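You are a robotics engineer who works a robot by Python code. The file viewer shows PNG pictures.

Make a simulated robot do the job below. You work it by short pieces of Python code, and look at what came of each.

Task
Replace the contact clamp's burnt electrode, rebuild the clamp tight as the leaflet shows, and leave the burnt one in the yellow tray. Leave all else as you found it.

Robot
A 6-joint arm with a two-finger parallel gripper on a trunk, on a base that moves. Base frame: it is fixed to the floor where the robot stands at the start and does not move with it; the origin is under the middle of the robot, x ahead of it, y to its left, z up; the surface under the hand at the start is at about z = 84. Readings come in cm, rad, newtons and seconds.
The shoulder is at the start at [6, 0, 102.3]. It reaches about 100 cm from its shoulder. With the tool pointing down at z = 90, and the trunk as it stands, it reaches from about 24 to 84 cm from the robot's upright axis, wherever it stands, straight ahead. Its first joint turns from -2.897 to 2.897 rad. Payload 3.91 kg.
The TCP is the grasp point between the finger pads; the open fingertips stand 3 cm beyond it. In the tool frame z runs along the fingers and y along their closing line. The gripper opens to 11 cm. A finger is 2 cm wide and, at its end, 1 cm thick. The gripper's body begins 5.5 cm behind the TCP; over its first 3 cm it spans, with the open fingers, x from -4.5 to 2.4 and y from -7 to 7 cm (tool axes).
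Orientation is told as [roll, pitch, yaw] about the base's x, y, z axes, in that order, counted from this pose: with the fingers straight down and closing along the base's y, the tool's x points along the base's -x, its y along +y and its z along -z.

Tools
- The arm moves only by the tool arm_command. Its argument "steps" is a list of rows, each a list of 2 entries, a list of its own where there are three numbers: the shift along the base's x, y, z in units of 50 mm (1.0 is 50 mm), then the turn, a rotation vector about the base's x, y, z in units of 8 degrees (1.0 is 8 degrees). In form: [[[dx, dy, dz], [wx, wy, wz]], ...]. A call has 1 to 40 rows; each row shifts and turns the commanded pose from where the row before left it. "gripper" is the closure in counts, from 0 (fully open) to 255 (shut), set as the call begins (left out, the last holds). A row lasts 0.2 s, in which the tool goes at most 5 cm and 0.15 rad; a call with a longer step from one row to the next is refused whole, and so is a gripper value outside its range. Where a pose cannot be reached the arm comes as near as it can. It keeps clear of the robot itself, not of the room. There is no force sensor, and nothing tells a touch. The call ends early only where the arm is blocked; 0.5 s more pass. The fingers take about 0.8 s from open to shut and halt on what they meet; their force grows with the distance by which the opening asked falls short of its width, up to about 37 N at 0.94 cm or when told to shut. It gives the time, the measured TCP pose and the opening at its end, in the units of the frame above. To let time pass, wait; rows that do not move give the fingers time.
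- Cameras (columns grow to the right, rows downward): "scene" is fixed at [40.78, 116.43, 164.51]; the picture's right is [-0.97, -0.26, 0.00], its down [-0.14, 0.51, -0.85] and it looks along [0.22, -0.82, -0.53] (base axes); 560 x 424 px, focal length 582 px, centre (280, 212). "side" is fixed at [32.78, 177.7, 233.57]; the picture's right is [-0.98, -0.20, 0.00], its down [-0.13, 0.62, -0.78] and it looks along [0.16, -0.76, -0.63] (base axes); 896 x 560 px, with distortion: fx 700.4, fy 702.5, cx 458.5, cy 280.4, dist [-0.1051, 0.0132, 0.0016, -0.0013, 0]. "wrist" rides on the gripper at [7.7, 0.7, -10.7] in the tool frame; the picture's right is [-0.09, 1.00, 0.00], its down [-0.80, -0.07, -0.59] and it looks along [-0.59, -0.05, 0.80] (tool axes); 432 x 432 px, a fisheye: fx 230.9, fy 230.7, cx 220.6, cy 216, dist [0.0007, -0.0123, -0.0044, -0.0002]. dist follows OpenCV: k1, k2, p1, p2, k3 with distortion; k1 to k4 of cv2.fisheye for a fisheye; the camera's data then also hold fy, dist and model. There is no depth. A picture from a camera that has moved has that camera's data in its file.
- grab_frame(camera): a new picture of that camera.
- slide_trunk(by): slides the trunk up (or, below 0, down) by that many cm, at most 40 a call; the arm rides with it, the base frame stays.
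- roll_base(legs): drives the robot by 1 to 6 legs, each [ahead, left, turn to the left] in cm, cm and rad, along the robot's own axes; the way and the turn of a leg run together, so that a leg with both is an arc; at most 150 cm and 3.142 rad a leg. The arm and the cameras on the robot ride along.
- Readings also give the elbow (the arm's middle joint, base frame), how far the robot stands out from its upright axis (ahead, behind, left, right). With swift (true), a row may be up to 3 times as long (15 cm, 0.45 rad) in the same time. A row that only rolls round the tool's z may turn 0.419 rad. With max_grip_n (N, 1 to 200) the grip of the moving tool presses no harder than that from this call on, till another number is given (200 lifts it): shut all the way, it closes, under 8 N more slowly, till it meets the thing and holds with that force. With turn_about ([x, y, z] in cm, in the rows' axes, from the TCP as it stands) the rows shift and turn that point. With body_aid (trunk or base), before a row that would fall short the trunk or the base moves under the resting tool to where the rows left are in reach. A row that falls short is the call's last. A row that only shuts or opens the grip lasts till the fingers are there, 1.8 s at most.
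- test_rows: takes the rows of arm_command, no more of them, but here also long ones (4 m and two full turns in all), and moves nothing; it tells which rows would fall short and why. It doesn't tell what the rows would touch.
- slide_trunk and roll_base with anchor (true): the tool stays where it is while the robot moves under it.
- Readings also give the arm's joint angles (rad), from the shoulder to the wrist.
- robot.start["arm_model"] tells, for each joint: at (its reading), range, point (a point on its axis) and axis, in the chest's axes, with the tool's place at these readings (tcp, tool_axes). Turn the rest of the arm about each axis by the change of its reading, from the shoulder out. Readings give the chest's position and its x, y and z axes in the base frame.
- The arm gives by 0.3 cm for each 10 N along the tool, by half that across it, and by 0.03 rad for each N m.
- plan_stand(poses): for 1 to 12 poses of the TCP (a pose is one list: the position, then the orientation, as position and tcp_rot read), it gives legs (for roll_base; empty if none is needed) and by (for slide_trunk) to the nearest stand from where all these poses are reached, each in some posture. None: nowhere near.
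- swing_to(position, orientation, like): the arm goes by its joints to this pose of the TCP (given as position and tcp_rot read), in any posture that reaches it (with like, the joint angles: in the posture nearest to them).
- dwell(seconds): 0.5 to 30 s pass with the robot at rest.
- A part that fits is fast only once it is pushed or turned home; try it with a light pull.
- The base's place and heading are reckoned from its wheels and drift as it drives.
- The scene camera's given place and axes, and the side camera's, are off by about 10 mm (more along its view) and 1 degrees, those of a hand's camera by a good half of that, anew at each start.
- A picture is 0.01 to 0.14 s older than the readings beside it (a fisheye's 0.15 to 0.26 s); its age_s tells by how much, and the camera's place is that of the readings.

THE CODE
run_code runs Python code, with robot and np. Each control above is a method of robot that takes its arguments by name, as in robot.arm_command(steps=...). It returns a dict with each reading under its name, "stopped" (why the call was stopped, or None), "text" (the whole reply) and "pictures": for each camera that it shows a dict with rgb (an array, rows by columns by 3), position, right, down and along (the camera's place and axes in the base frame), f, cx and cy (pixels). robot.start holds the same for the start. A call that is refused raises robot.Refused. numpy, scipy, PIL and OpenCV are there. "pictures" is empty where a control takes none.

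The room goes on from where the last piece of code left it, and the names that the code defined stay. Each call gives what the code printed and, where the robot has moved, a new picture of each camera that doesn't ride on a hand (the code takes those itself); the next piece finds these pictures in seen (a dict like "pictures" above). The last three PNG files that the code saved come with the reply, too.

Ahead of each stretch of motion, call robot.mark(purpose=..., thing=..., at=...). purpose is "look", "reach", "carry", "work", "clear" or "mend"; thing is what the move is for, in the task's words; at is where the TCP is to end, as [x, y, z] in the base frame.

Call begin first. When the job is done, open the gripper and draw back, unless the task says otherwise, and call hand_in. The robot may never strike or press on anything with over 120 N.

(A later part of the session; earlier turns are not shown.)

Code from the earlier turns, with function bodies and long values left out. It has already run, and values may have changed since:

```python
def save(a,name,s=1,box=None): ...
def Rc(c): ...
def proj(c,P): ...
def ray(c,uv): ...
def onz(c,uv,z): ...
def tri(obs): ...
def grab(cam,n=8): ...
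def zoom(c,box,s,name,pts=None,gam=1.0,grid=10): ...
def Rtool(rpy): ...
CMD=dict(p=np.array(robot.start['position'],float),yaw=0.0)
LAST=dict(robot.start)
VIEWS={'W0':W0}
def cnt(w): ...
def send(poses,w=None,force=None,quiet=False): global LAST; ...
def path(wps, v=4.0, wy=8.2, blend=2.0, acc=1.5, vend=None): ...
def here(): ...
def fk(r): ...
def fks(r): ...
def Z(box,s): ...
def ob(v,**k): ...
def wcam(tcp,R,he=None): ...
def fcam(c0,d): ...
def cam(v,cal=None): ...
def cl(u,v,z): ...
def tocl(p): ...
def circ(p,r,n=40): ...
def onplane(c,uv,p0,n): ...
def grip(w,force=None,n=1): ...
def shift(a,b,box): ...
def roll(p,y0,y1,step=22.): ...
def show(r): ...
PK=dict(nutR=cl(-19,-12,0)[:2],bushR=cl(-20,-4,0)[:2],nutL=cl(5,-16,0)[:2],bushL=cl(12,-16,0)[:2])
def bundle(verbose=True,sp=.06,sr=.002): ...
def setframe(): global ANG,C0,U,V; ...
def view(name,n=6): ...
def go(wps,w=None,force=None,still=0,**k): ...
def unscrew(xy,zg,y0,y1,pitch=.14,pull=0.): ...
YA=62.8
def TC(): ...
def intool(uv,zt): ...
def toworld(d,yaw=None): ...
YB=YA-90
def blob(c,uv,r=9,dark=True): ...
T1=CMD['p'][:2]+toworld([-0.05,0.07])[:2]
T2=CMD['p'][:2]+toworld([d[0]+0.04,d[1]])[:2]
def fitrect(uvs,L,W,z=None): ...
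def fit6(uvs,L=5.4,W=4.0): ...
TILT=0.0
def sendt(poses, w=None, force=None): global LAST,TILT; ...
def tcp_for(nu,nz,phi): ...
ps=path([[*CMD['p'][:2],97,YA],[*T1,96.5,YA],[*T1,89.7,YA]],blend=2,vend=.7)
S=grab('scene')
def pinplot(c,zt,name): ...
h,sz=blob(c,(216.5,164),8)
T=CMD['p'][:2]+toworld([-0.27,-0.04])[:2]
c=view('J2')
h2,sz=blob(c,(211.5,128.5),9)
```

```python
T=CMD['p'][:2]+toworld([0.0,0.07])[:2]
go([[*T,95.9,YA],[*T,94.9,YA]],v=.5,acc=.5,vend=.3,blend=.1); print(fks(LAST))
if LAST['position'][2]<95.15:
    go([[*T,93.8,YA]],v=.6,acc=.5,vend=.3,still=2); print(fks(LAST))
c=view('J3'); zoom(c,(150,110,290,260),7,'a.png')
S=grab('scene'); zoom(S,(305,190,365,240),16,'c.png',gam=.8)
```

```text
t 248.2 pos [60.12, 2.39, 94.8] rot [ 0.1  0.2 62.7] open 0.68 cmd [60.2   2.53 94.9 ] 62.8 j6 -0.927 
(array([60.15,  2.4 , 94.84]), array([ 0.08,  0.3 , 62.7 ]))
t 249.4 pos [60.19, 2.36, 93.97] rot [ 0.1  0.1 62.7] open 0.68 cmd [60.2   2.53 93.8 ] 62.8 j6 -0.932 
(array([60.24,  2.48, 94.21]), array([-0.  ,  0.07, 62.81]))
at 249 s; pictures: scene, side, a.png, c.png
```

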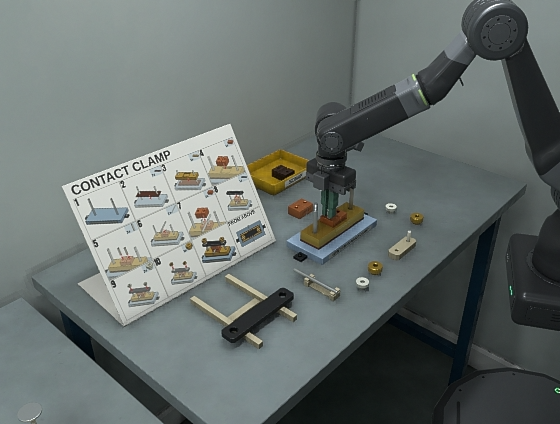

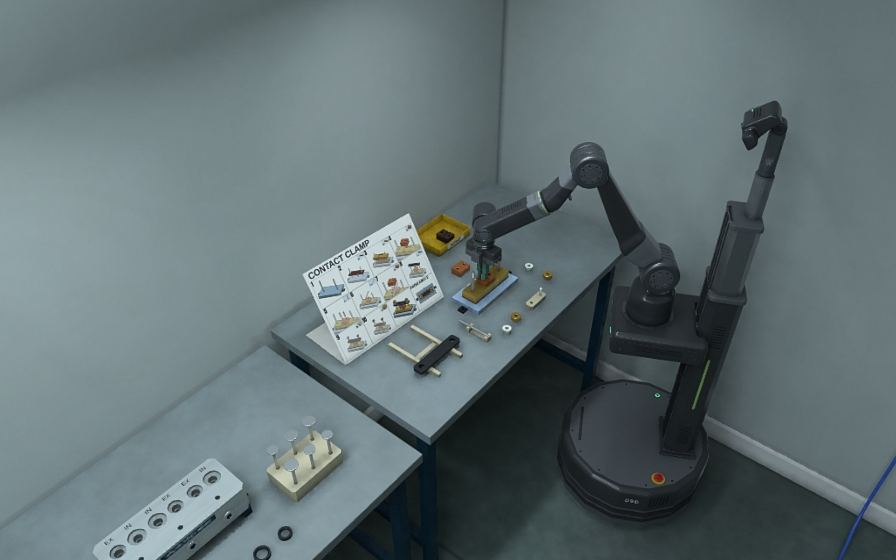

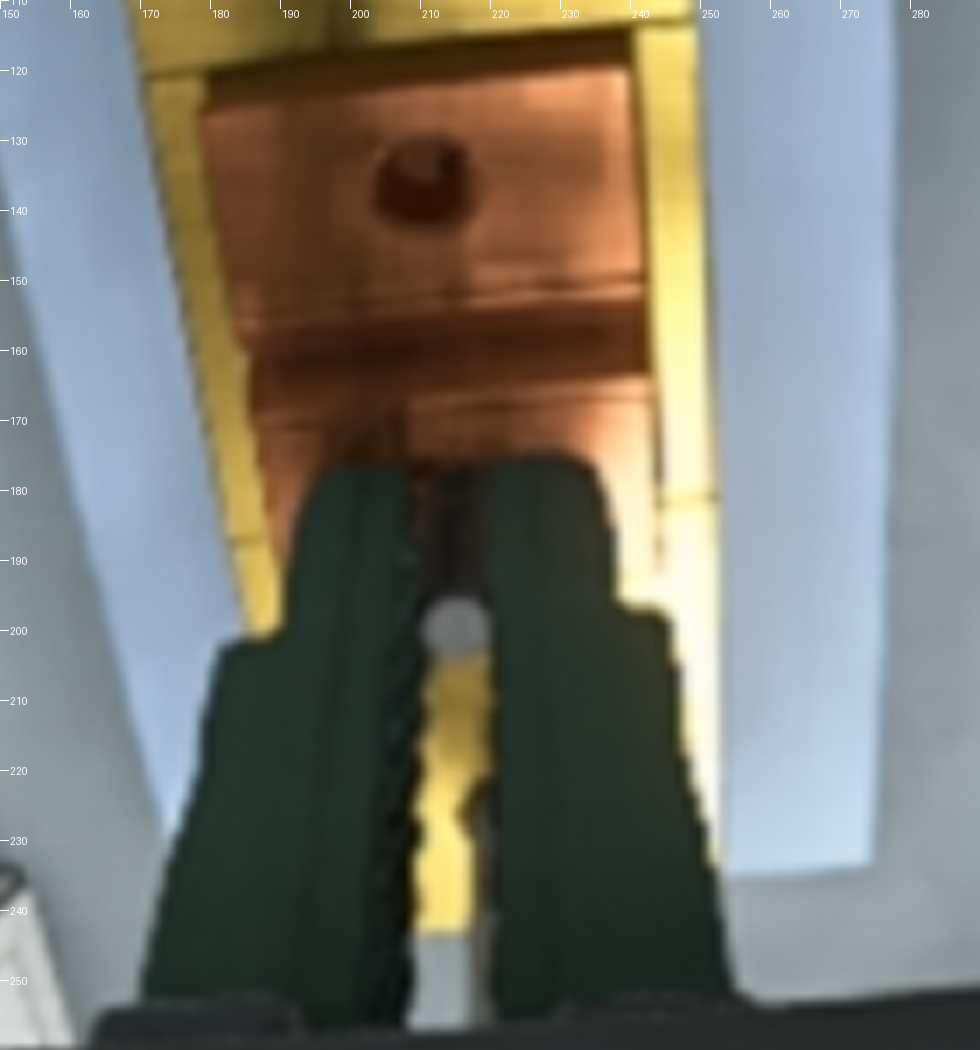

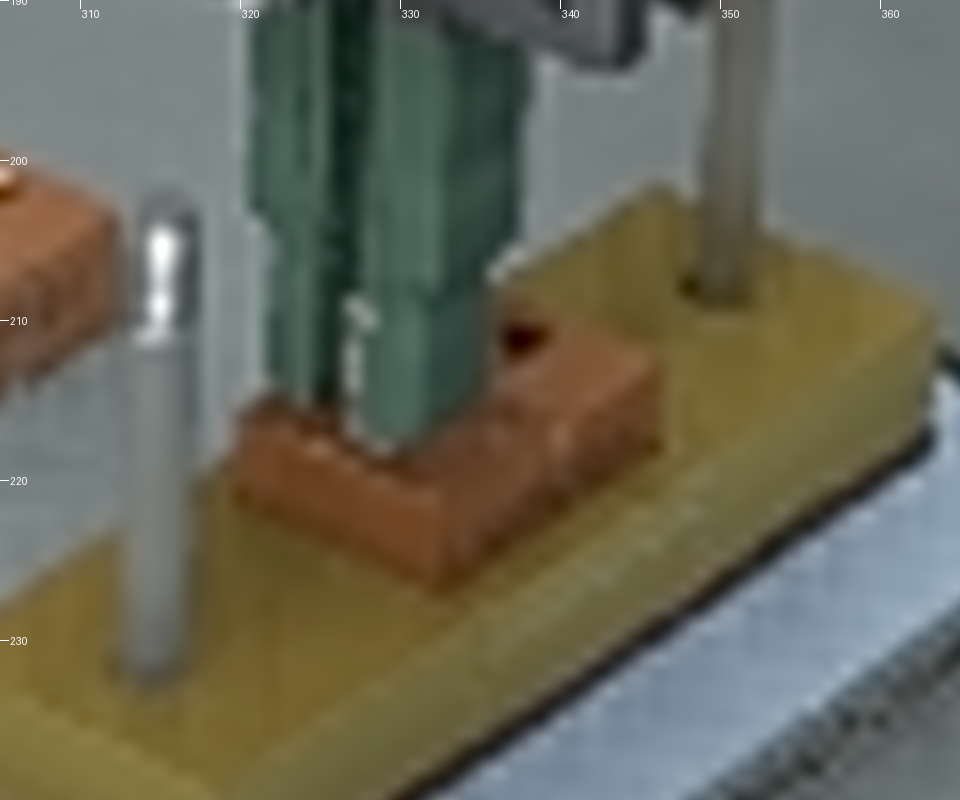

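```python
TL=T.copy()
robot.mark(purpose='clear',thing='left pin',at=[*TL,98])
grip(2.6)
c=view('J4')
robot.mark(purpose='reach',thing='right pin',at=[*T2,89.7])
go([[*TL,98.5,YA],[*T2,96.5,YA],[*T2,89.7,YA]],blend=1.8,vend=.7)
grip(0,25)
assert 0.5<LAST['opening']<1.0
robot.mark(purpose='carry',thing='right pin',at=list(cl(-1.7,0,94.0)))
go([[*T2,98.5,YA],[*cl(-2.2,-5,99.6),YA],[*cl(-1.55,0,99.3),YA],[*cl(-1.55,0,97.3),YA]],blend=1.5,acc=.8,vend=.6,still=3)
c=view('J5')
pinplot(c,97.3-90.15,'a.png'); zoom(c,(160,120,270,250),8,'b.png')
h,sz=blob(c,(216.5,164.5),8); print(h,sz,intool(h,97.3-90.15))
zoom(VIEWS['J4'],(160,110,270,230),8,'c.png')
```

```text
t 250.3 pos [60.3, 2.49, 93.71] rot [ 0.1  0.1 62.7] open 2.55 cmd [60.2   2.53 93.8 ] 62.8 j6 -0.93 
t 253.3 pos [41.1, 0.34, 89.66] rot [ 0.1  0.1 62.7] open 2.55 cmd [41.17  0.48 89.7 ] 62.8 j6 -0.899 
t 254.9 pos [41.11, 0.32, 89.69] rot [ 0.   0.  62.8] open 0.66 cmd [41.17  0.48 89.7 ] 62.8 j6 -0.899 
t 258.2 pos [58.57, -0.65, 97.39] rot [ 0.1  0.  62.8] open 0.66 cmd [58.61 -0.63 97.3 ] 62.8 j6 -0.986 
[217.17399788 164.09940577] [10.8 12. ] [0.00728103 0.06684135 7.15      ]
at 258 s; pictures: scene, side, a.png, b.png, c.png
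```

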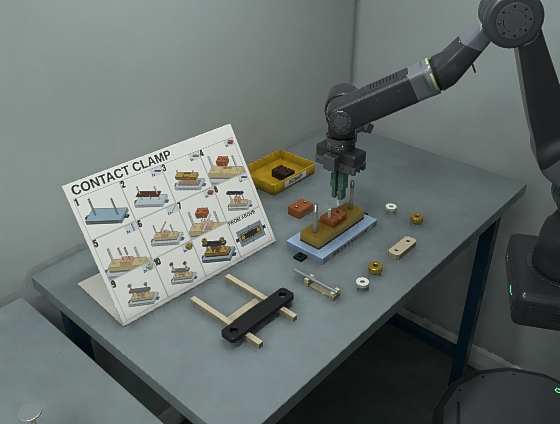

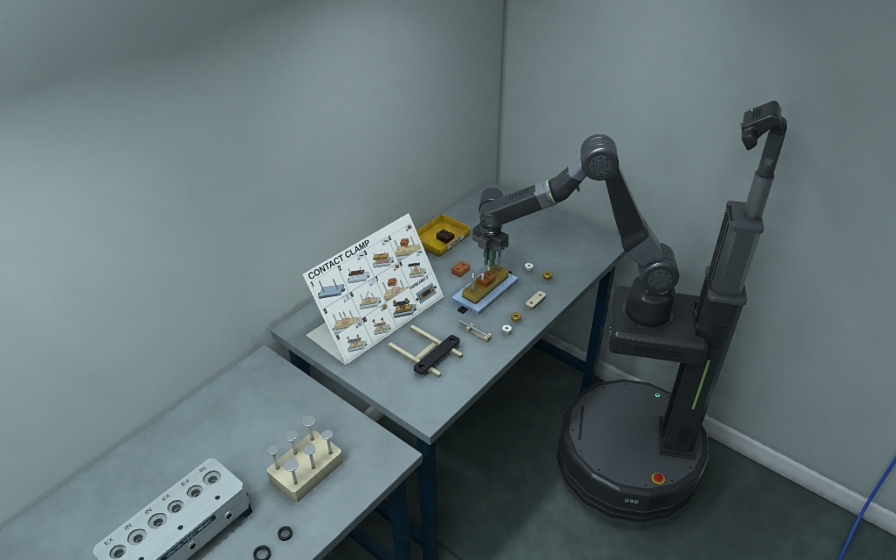

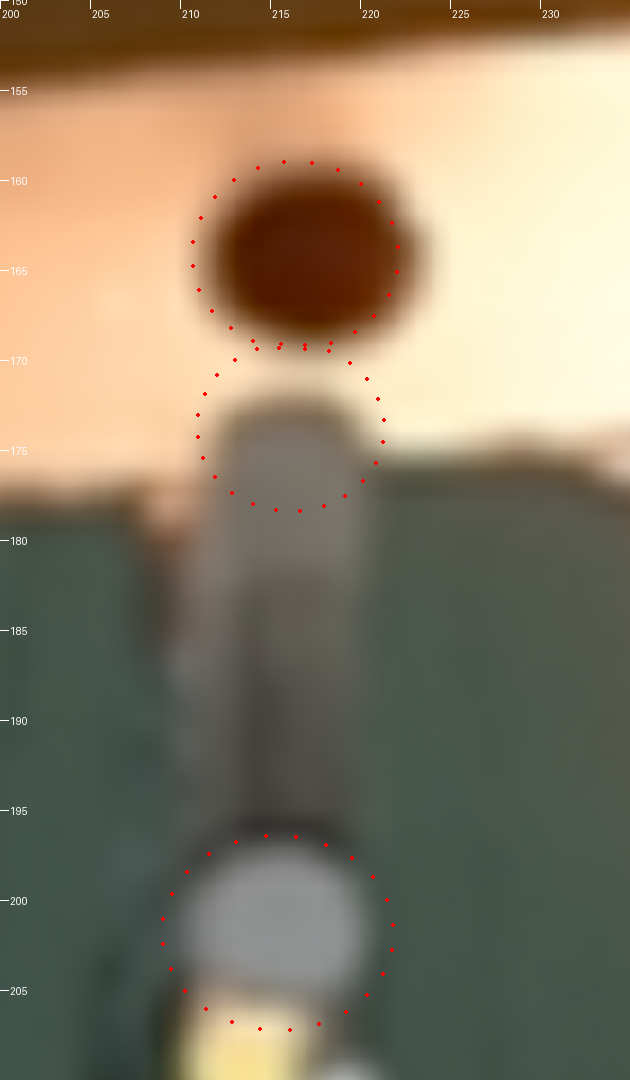

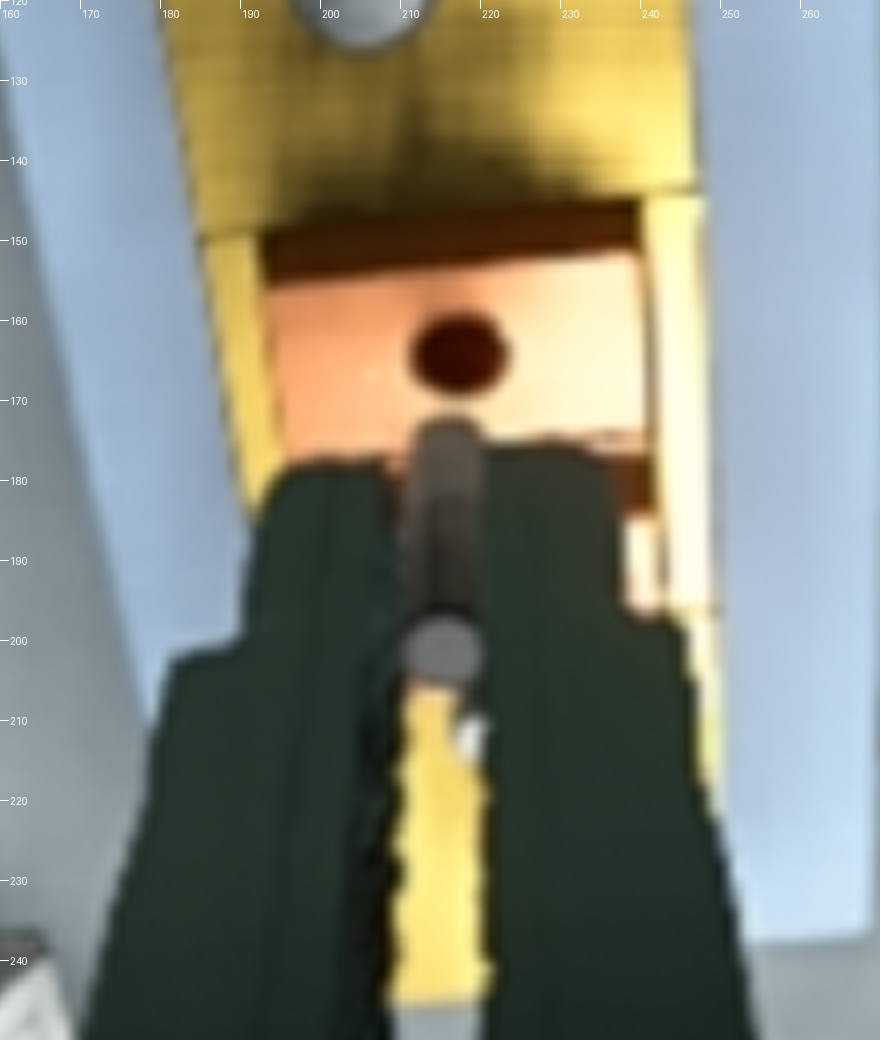

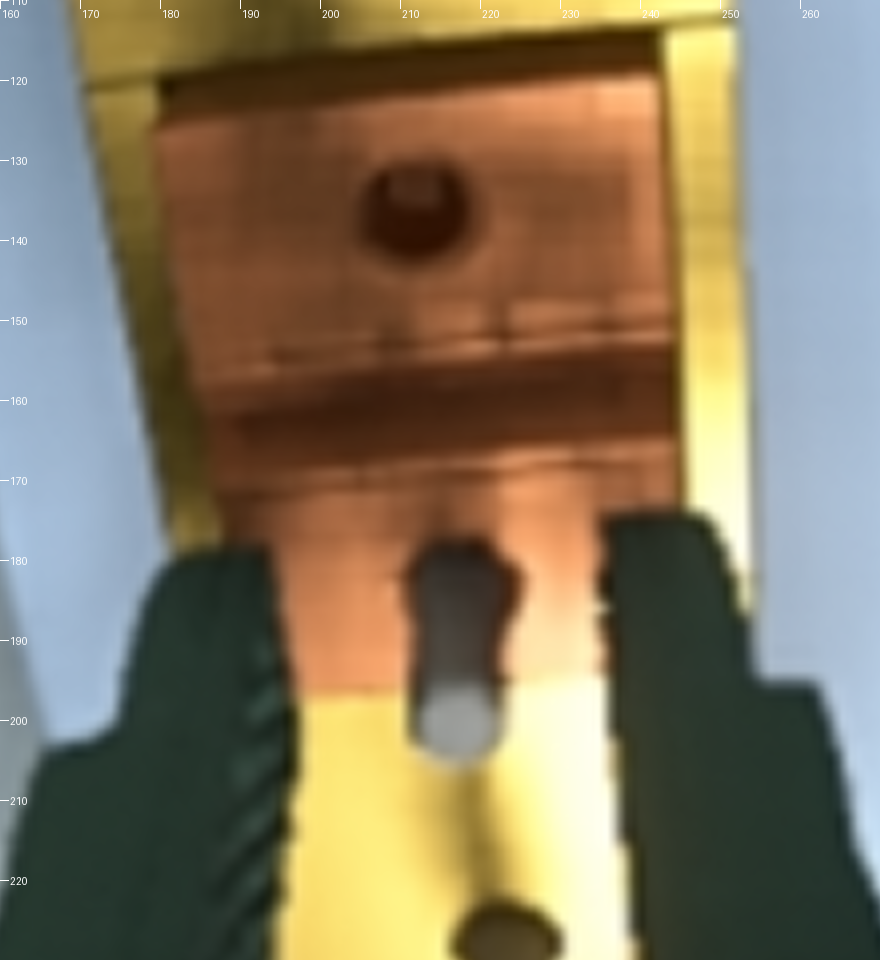

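```python
print(intool((215.9,171.8),5.25),intool((215.9,168.3),5.35))
T=CMD['p'][:2]+toworld([0.19,0.07])[:2]
go([[*T,96.1,YA]],v=.8,acc=.6,vend=.4,still=3)
c=view('J6'); pinplot(c,96.1-90.15,'a.png'); pinplot(cam('J2'),96.3-90.15,'b.png')
```

```text
[0.19474741 0.00222414 5.25      ] [0.4433479  0.02691595 5.35      ]
t 259.5 pos [58.42, -0.98, 96.09] rot [ 0.1  0.  62.8] open 0.66 cmd [58.46 -0.77 96.1 ] 62.8 j6 -0.988
at 260 s; pictures: scene, side, a.png, b.png
```

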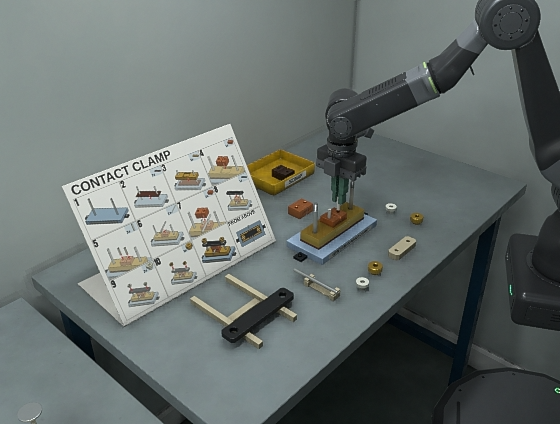

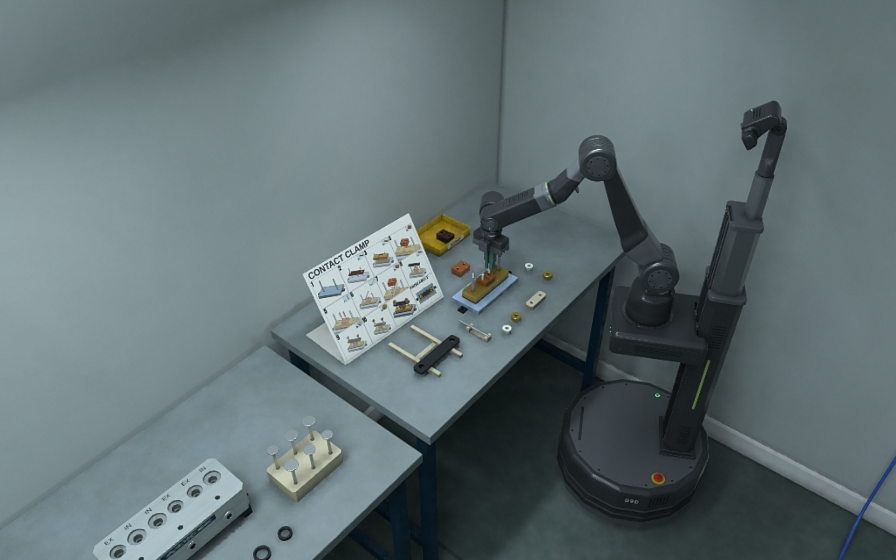

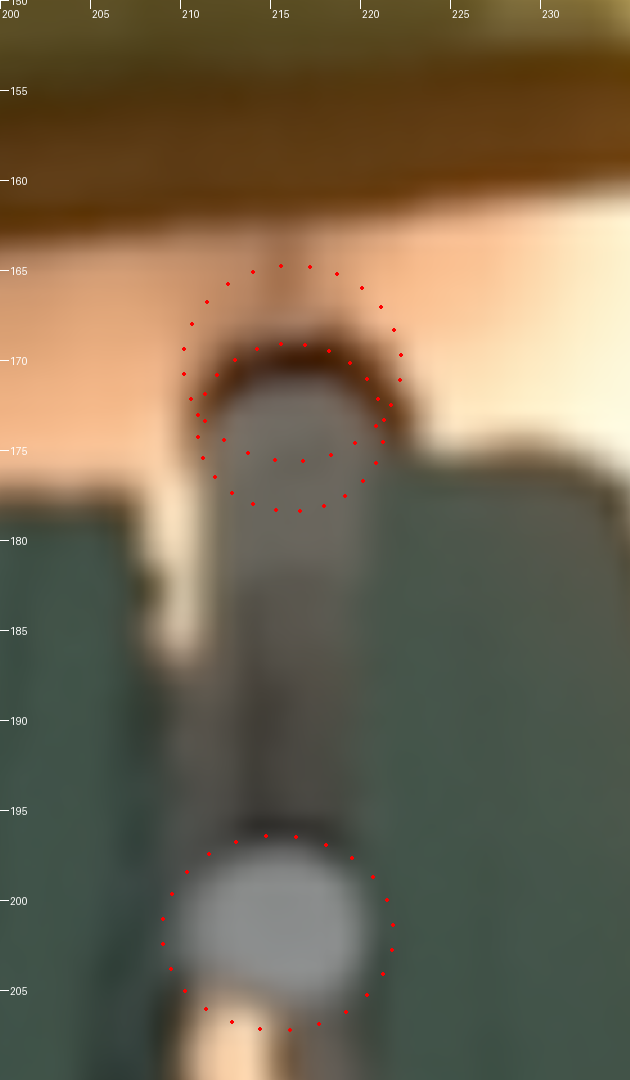

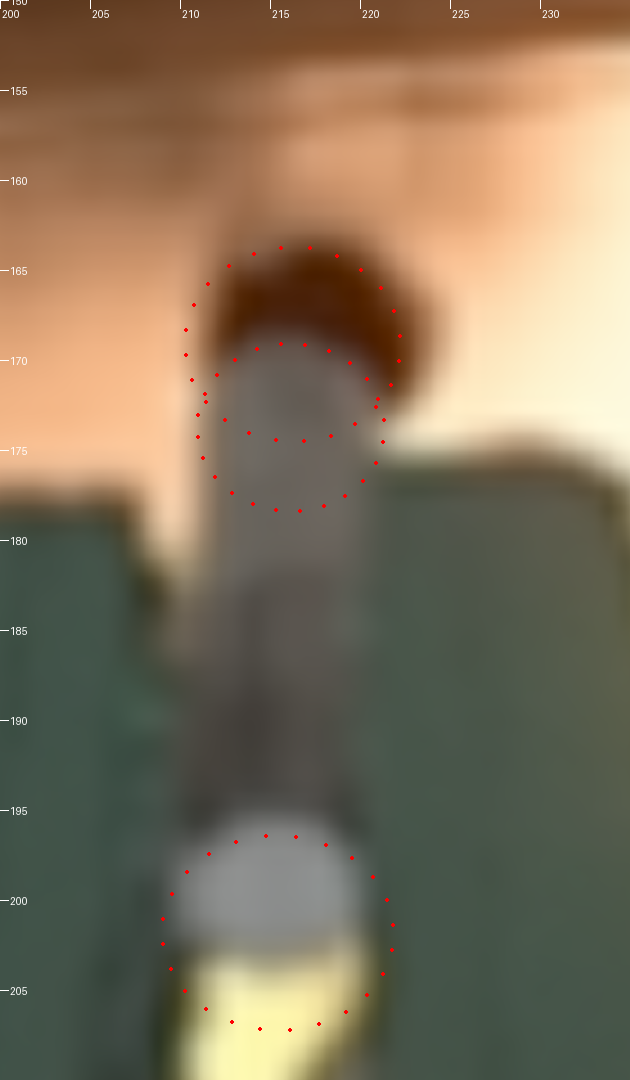

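```python
T=CMD['p'][:2]+toworld([-0.11,0.02])[:2]
go([[*T,95.8,YA],[*T,94.9,YA]],v=.4,acc=.4,vend=.3,blend=.05); print(fks(LAST))
if LAST['position'][2]<95.15:
    go([[*T,93.75,YA]],v=.6,acc=.5,vend=.3,still=2); print(fks(LAST))
c=view('J7'); zoom(c,(150,110,290,260),7,'a.png')
S=grab('scene'); zoom(S,(305,190,365,240),16,'c.png',gam=.8)
```

```text
t 260.6 pos [58.58, -0.87, 94.96] rot [ 0.1  0.1 62.7] open 0.66 cmd [58.49 -0.66 94.9 ] 62.8 j6 -0.984 
(array([58.38, -0.75, 95.17]), array([-0.06,  0.12, 62.74]))
t 261.9 pos [58.54, -0.78, 93.98] rot [ 0.1  0.  62.8] open 0.66 cmd [58.49 -0.66 93.75] 62.8 j6 -0.988 
(array([58.37, -0.79, 94.15]), array([-0.03,  0.04, 62.81]))
at 262 s; pictures: scene, side, a.png, c.png
```

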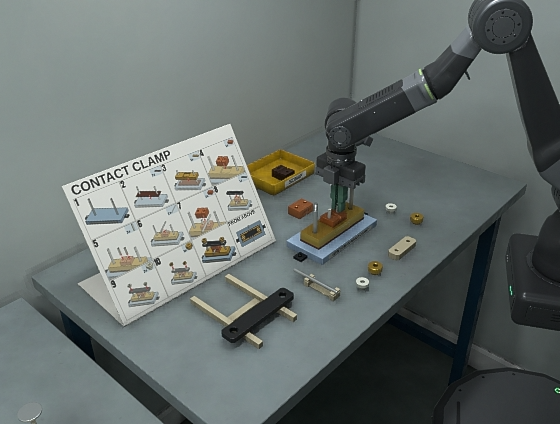

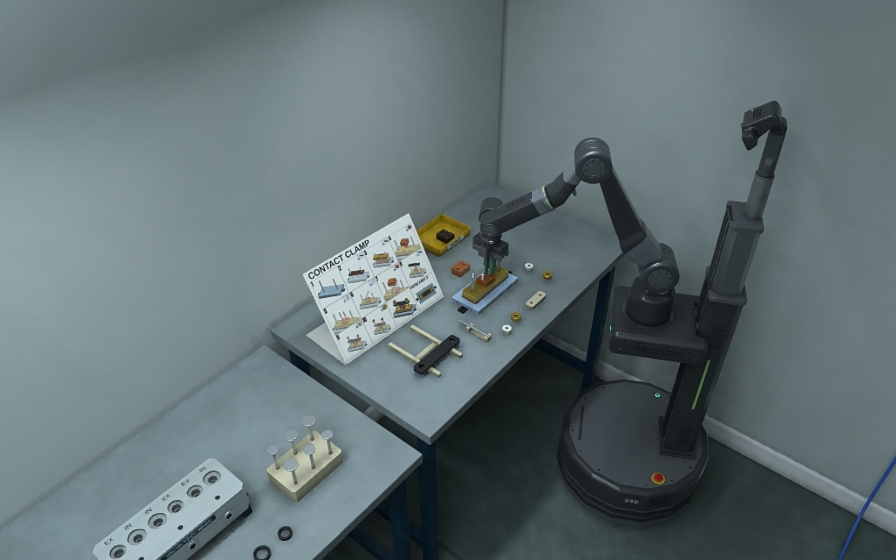

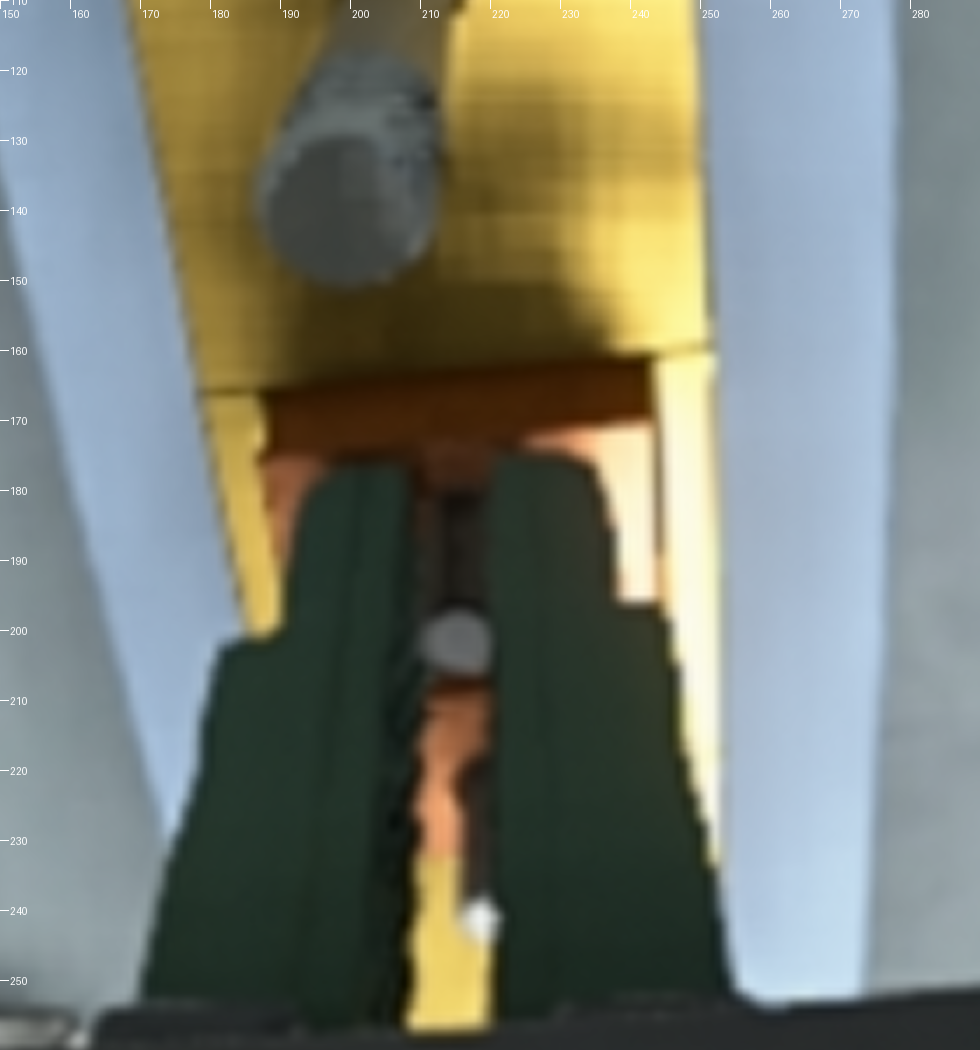

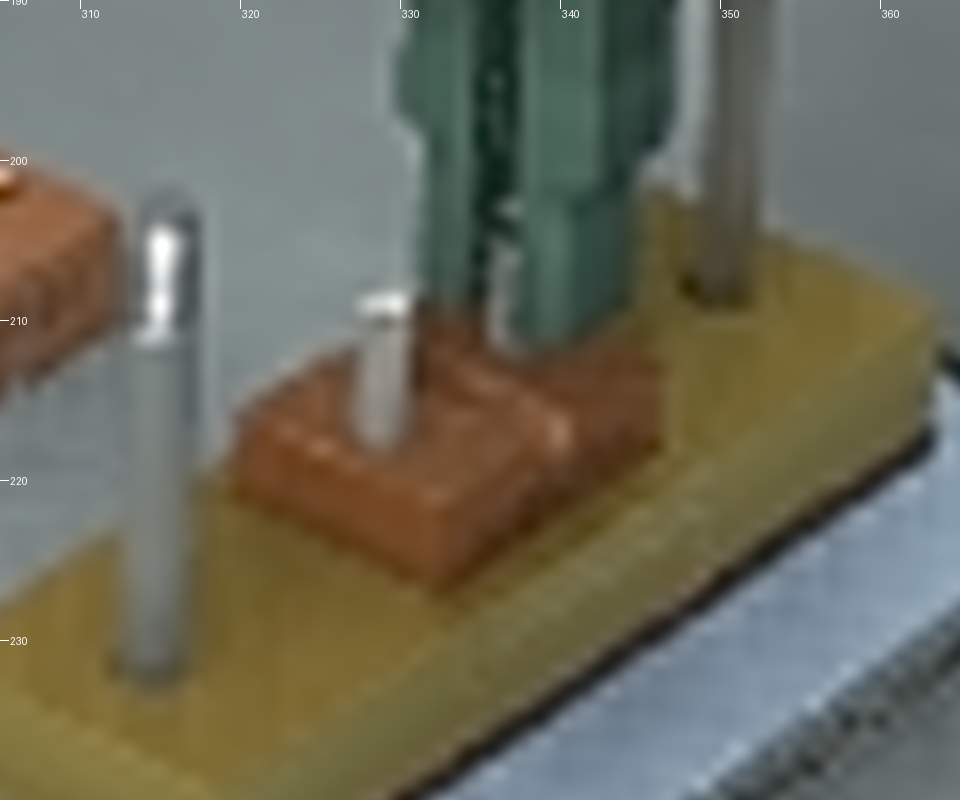

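```python
TRp=T.copy()
robot.mark(purpose='clear',thing='right pin',at=[*TRp,99])
grip(2.6)
c=view('J8')
robot.mark(purpose='reach',thing='rod',at=[*PK['rod'],88.2])
go([[*TRp,99.5,YA],[*cl(2,-6,101),YA-25],[*PK['rod'],96,YB],[*PK['rod'],88.2,YB]],blend=2,vend=.7)
grip(0,25)
assert 0.5<LAST['opening']<1.0
c=view('K0')
robot.mark(purpose='carry',thing='rod',at=list(cl(0,-3.35,92.9)))
go([[*PK['rod'],97,YB],[*cl(13,-10.5,101.8),YB],[*cl(0,-3.35,101.8),YB],[*cl(0,-3.35,94.2),YB]],blend=2,acc=.8,vend=.6,still=3)
c=view('K1'); zoom(c,(160,130,270,260),8,'a.png',pts=proj(c,[cl(0,v,90.2) for v in(-2,2)]+[cl(u,0,92.7) for u in(-1.7,1.7)]+[cl(u,-2,90.2) for u in(-2.7,2.7)]))
zoom(VIEWS['J8'],(160,130,270,260),8,'b.png')
S=grab('scene'); zoom(S,(305,185,365,240),16,'c.png',gam=.8,pts=proj(cam('SC'),[cl(0,v,90.55+1.3) for v in np.arange(-6,6.1,1)]))
```

```text
t 263.2 pos [58.54, -0.9, 93.8] rot [ 0.1 -0.1 62.9] open 2.58 cmd [58.49 -0.66 93.75] 62.8 j6 -0.988 
t 267.2 pos [56.35, 22.35, 88.01] rot [ -0.2   0.2 -27. ] open 2.58 cmd [56.42 22.44 88.2 ] -27.2 j6 1.007 
t 269.4 pos [56.39, 22.36, 88.06] rot [ -0.1  -0.3 -27.4] open 0.68 cmd [56.42 22.44 88.2 ] -27.2 j6 1.016 
t 273.1 pos [56.44, 1.98, 94.3] rot [  0.1   0.1 -27.4] open 0.68 cmd [56.34  2.28 94.2 ] -27.2 j6 0.648
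at 273 s; pictures: scene, side, a.png, b.png, c.png
```

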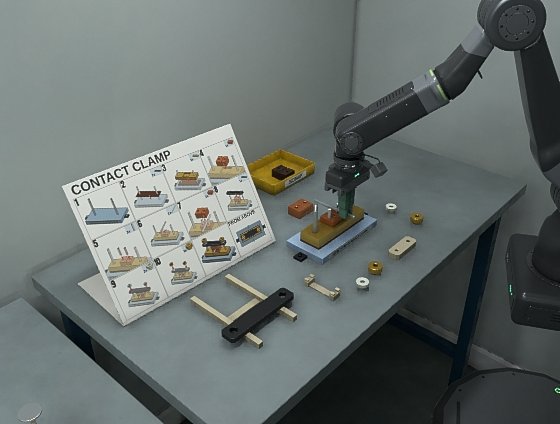

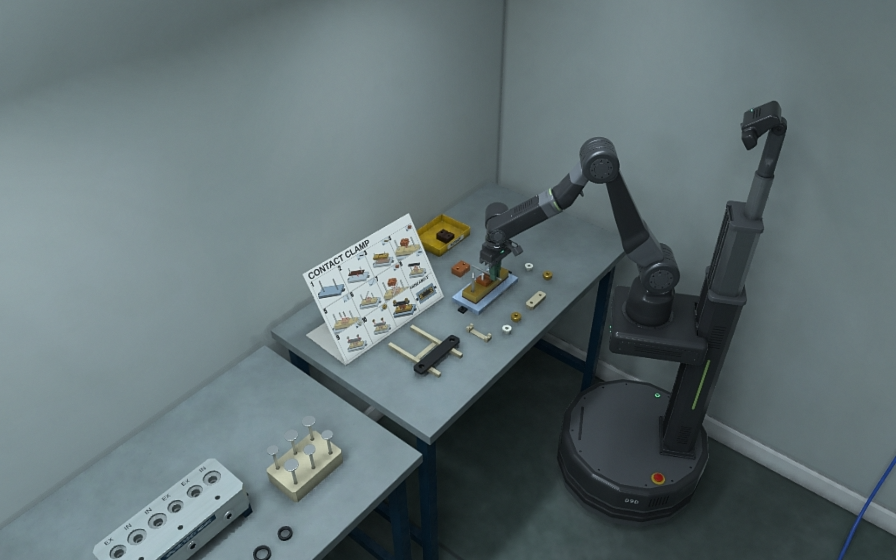

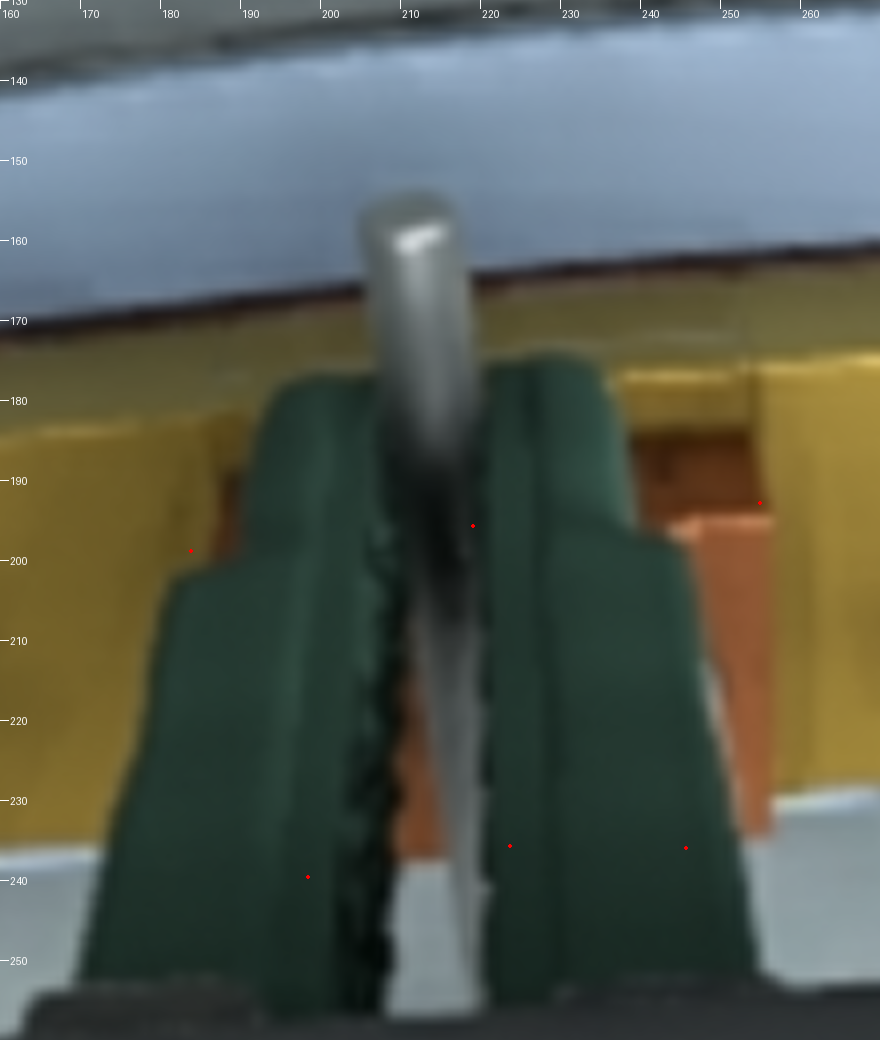

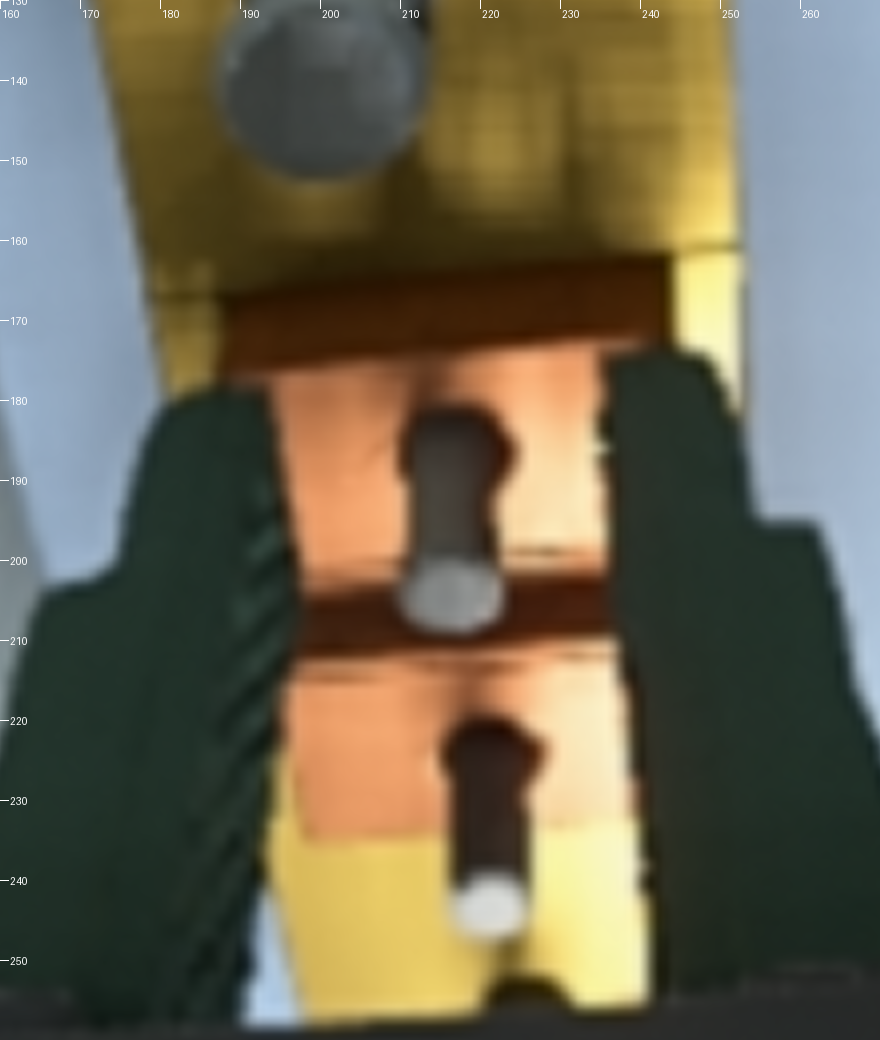

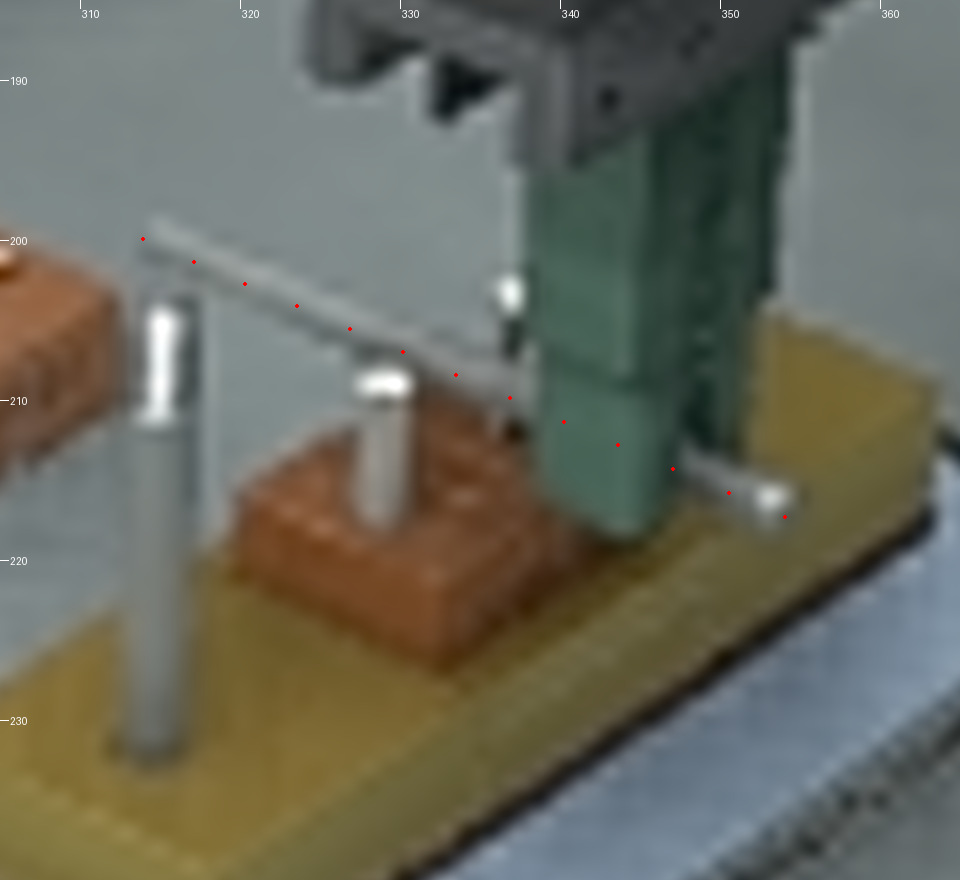

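```python
a=np.array([intool(u,94.25-88.7) for u in [(185.6,182.3),(254.6,175.6)]]); b=intool((256.7,194.3),94.25-90.15); print(a,a.mean(0),b,'rod end',intool((211.3,157),2.3))
dy=np.mean([a.mean(0)[1],b[1]-2.68]); dx=np.mean([a.mean(0)[0]-2.8,b[0]-2.0])+3.35; print(dx,dy)
T=CMD['p'][:2]+toworld([dx,dy])[:2]
go([[*T,93.5,YB+.2],[*T,92.7,YB+.2]],v=.6,acc=.5,vend=.25,blend=.2,still=3); print(fks(LAST))
c=view('K2'); zoom(c,(160,130,270,260),8,'a.png'); zoom(VIEWS['F1'],(160,130,270,260),8,'b.png')
S=grab('scene'); zoom(S,(305,185,365,240),16,'c.png',gam=.8,pts=proj(cam('SC'),[cl(0,v,90.55) for v in np.arange(-6,6.1,1)]))
```

```text
[[-0.61264057 -2.5310564   5.55      ]
 [-0.54659728  2.99138894  5.55      ]] [-0.57961892  0.23016627  5.55      ] [-1.40599607  2.94565764  4.1       ] rod end [2.6031559  0.01030809 2.3       ]
-0.04280749523843985 0.2479119572205467
t 274.8 pos [56.4, 2.25, 92.94] rot [  0.   -0.1 -27.4] open 0.68 cmd [56.49  2.48 92.7 ] -27.0 j6 0.653 
(array([56.44,  2.39, 93.03]), array([ -0.09,  -0.14, -27.31]))
at 275 s; pictures: scene, side, a.png, b.png, c.png
```

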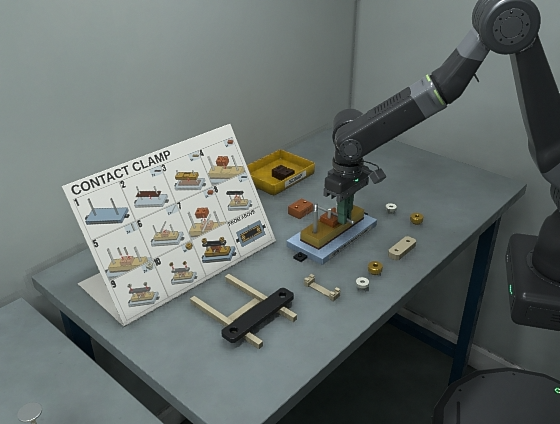

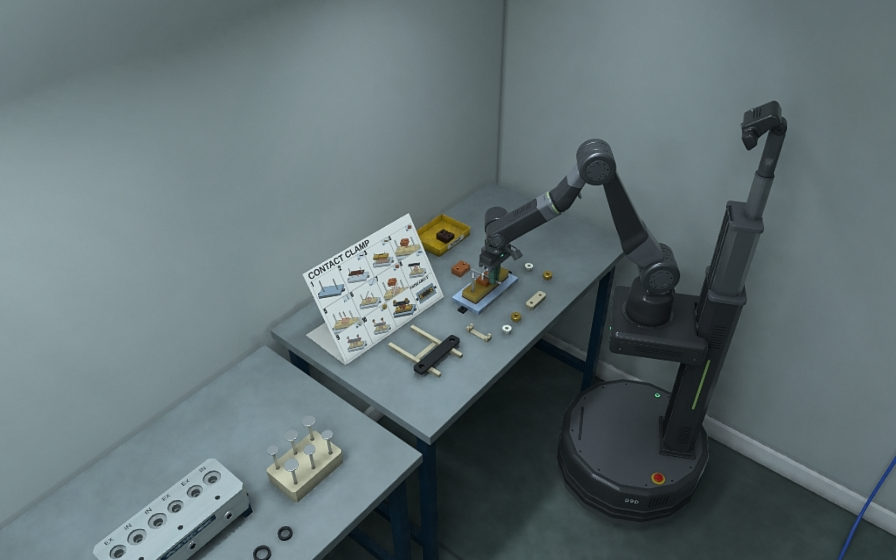

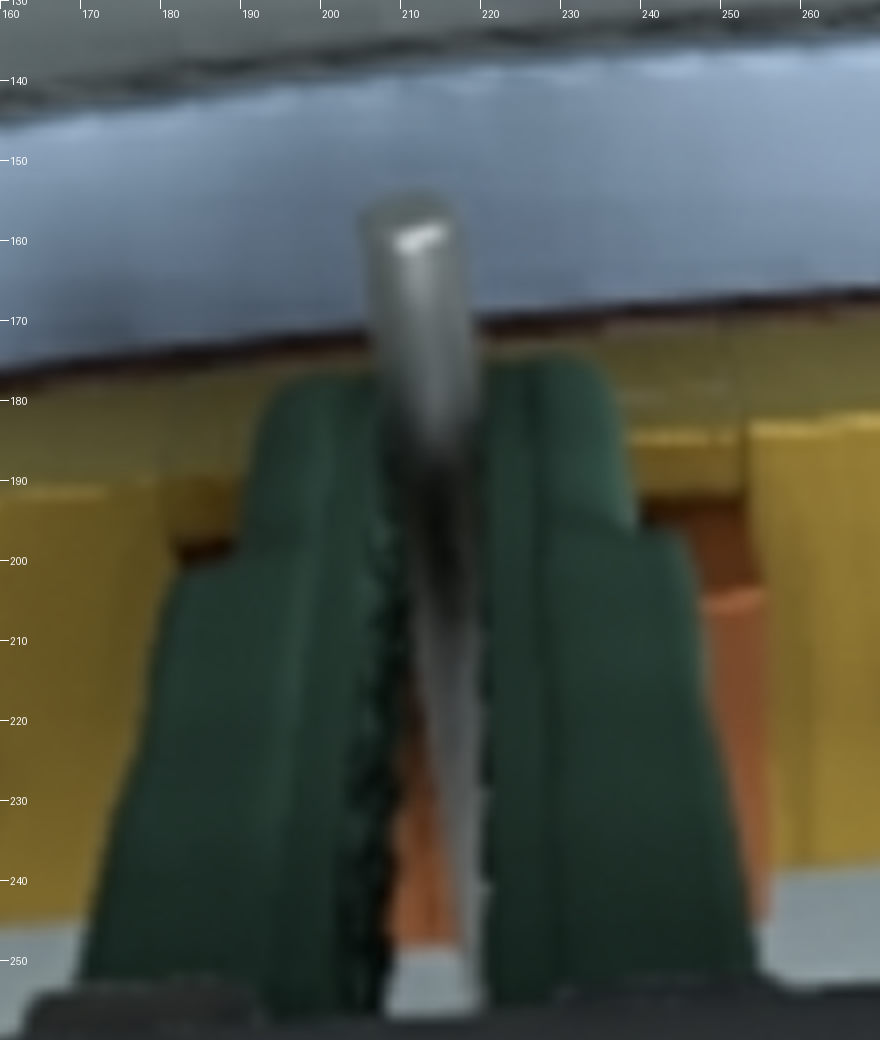

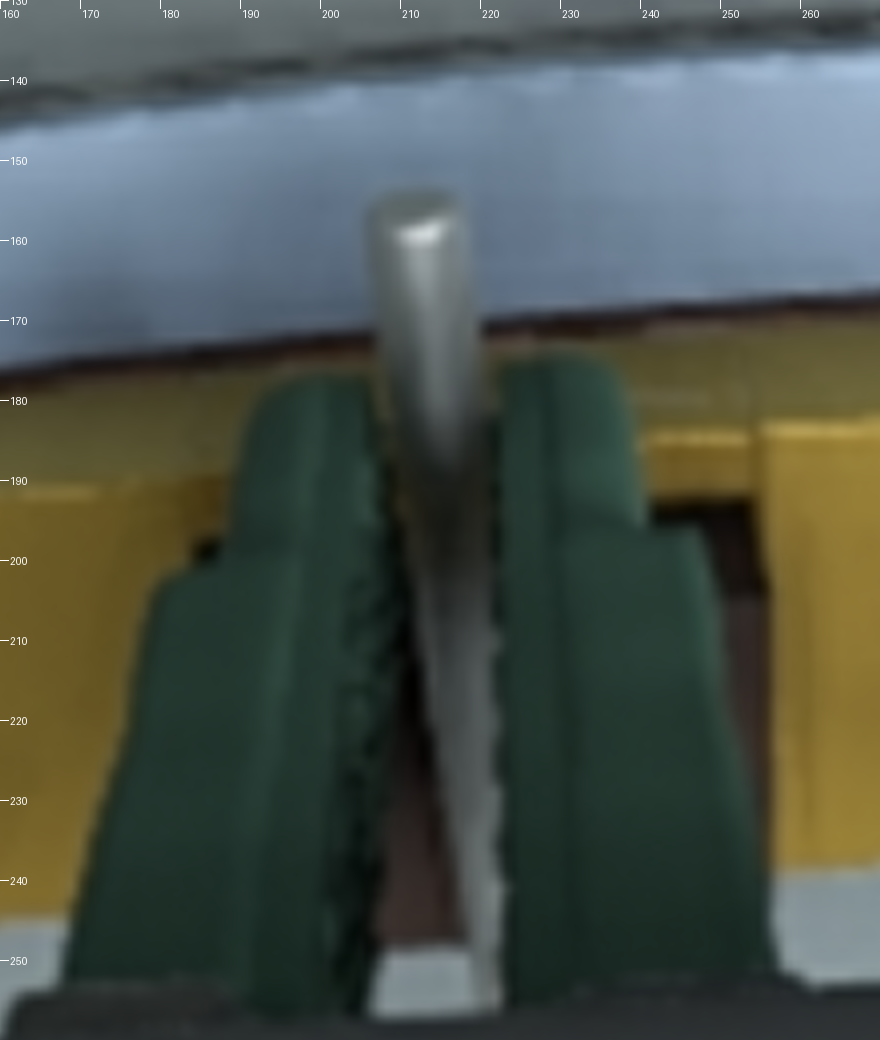

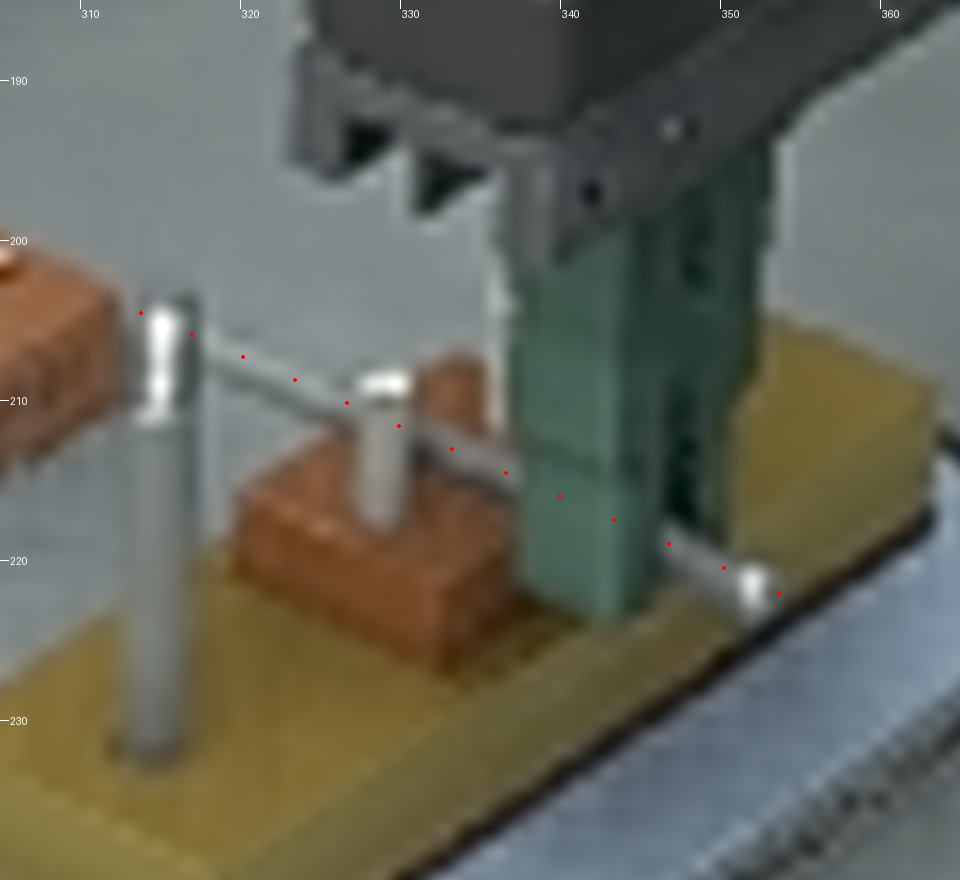

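```python
robot.mark(purpose='clear',thing='rod',at=[*T,100])
grip(2.6)
c=view('K3'); zoom(c,(160,130,270,260),8,'a.png')
robot.mark(purpose='reach',thing='top electrode',at=[*PK['top'],87.75])
go([[*T,101,YB],[*cl(-1.5,7,101),YA-25],[*PK['top'],95,YA],[*PK['top'],87.75,YA]],blend=2,vend=.7,w=5.6)
grip(0,25)
assert 3.8<LAST['opening']<4.2
c=view('K4')
robot.mark(purpose='carry',thing='top electrode',at=list(cl(0,0,94.3)))
go([[*PK['top'],98.5,YA],[*cl(-.5,4,100),YA],[*cl(0,0,100),YA],[*cl(0,0,98.6),YA]],blend=1.5,acc=.8,vend=.6,still=3)
c=view('K5'); zoom(c,(160,110,270,250),8,'b.png',pts=proj(c,np.vstack([circ(cl(u,0,92.7),.38,16) for u in(-1.7,1.7)])))
S=grab('scene'); zoom(S,(305,175,365,235),16,'c.png',gam=.8)
```

```text
t 275.6 pos [56.41, 2.22, 92.77] rot [ -0.1  -0.1 -27.4] open 2.58 cmd [56.49  2.48 92.7 ] -27.0 j6 0.654 
t 279.7 pos [69.6, -8.05, 87.74] rot [ 0.1 -0.1 62.7] open 5.58 cmd [69.51 -7.86 87.75] 62.8 j6 -1.121 
t 282.0 pos [69.63, -8.01, 87.74] rot [ 0.1 -0.1 62.7] open 3.99 cmd [69.51 -7.86 87.75] 62.8 j6 -1.119 
t 285.3 pos [59.43, 0.75, 98.43] rot [ 0.2 -0.1 62.6] open 3.99 cmd [59.32  0.75 98.6 ] 62.8 j6 -0.96
at 285 s; pictures: scene, side, a.png, b.png, c.png
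```

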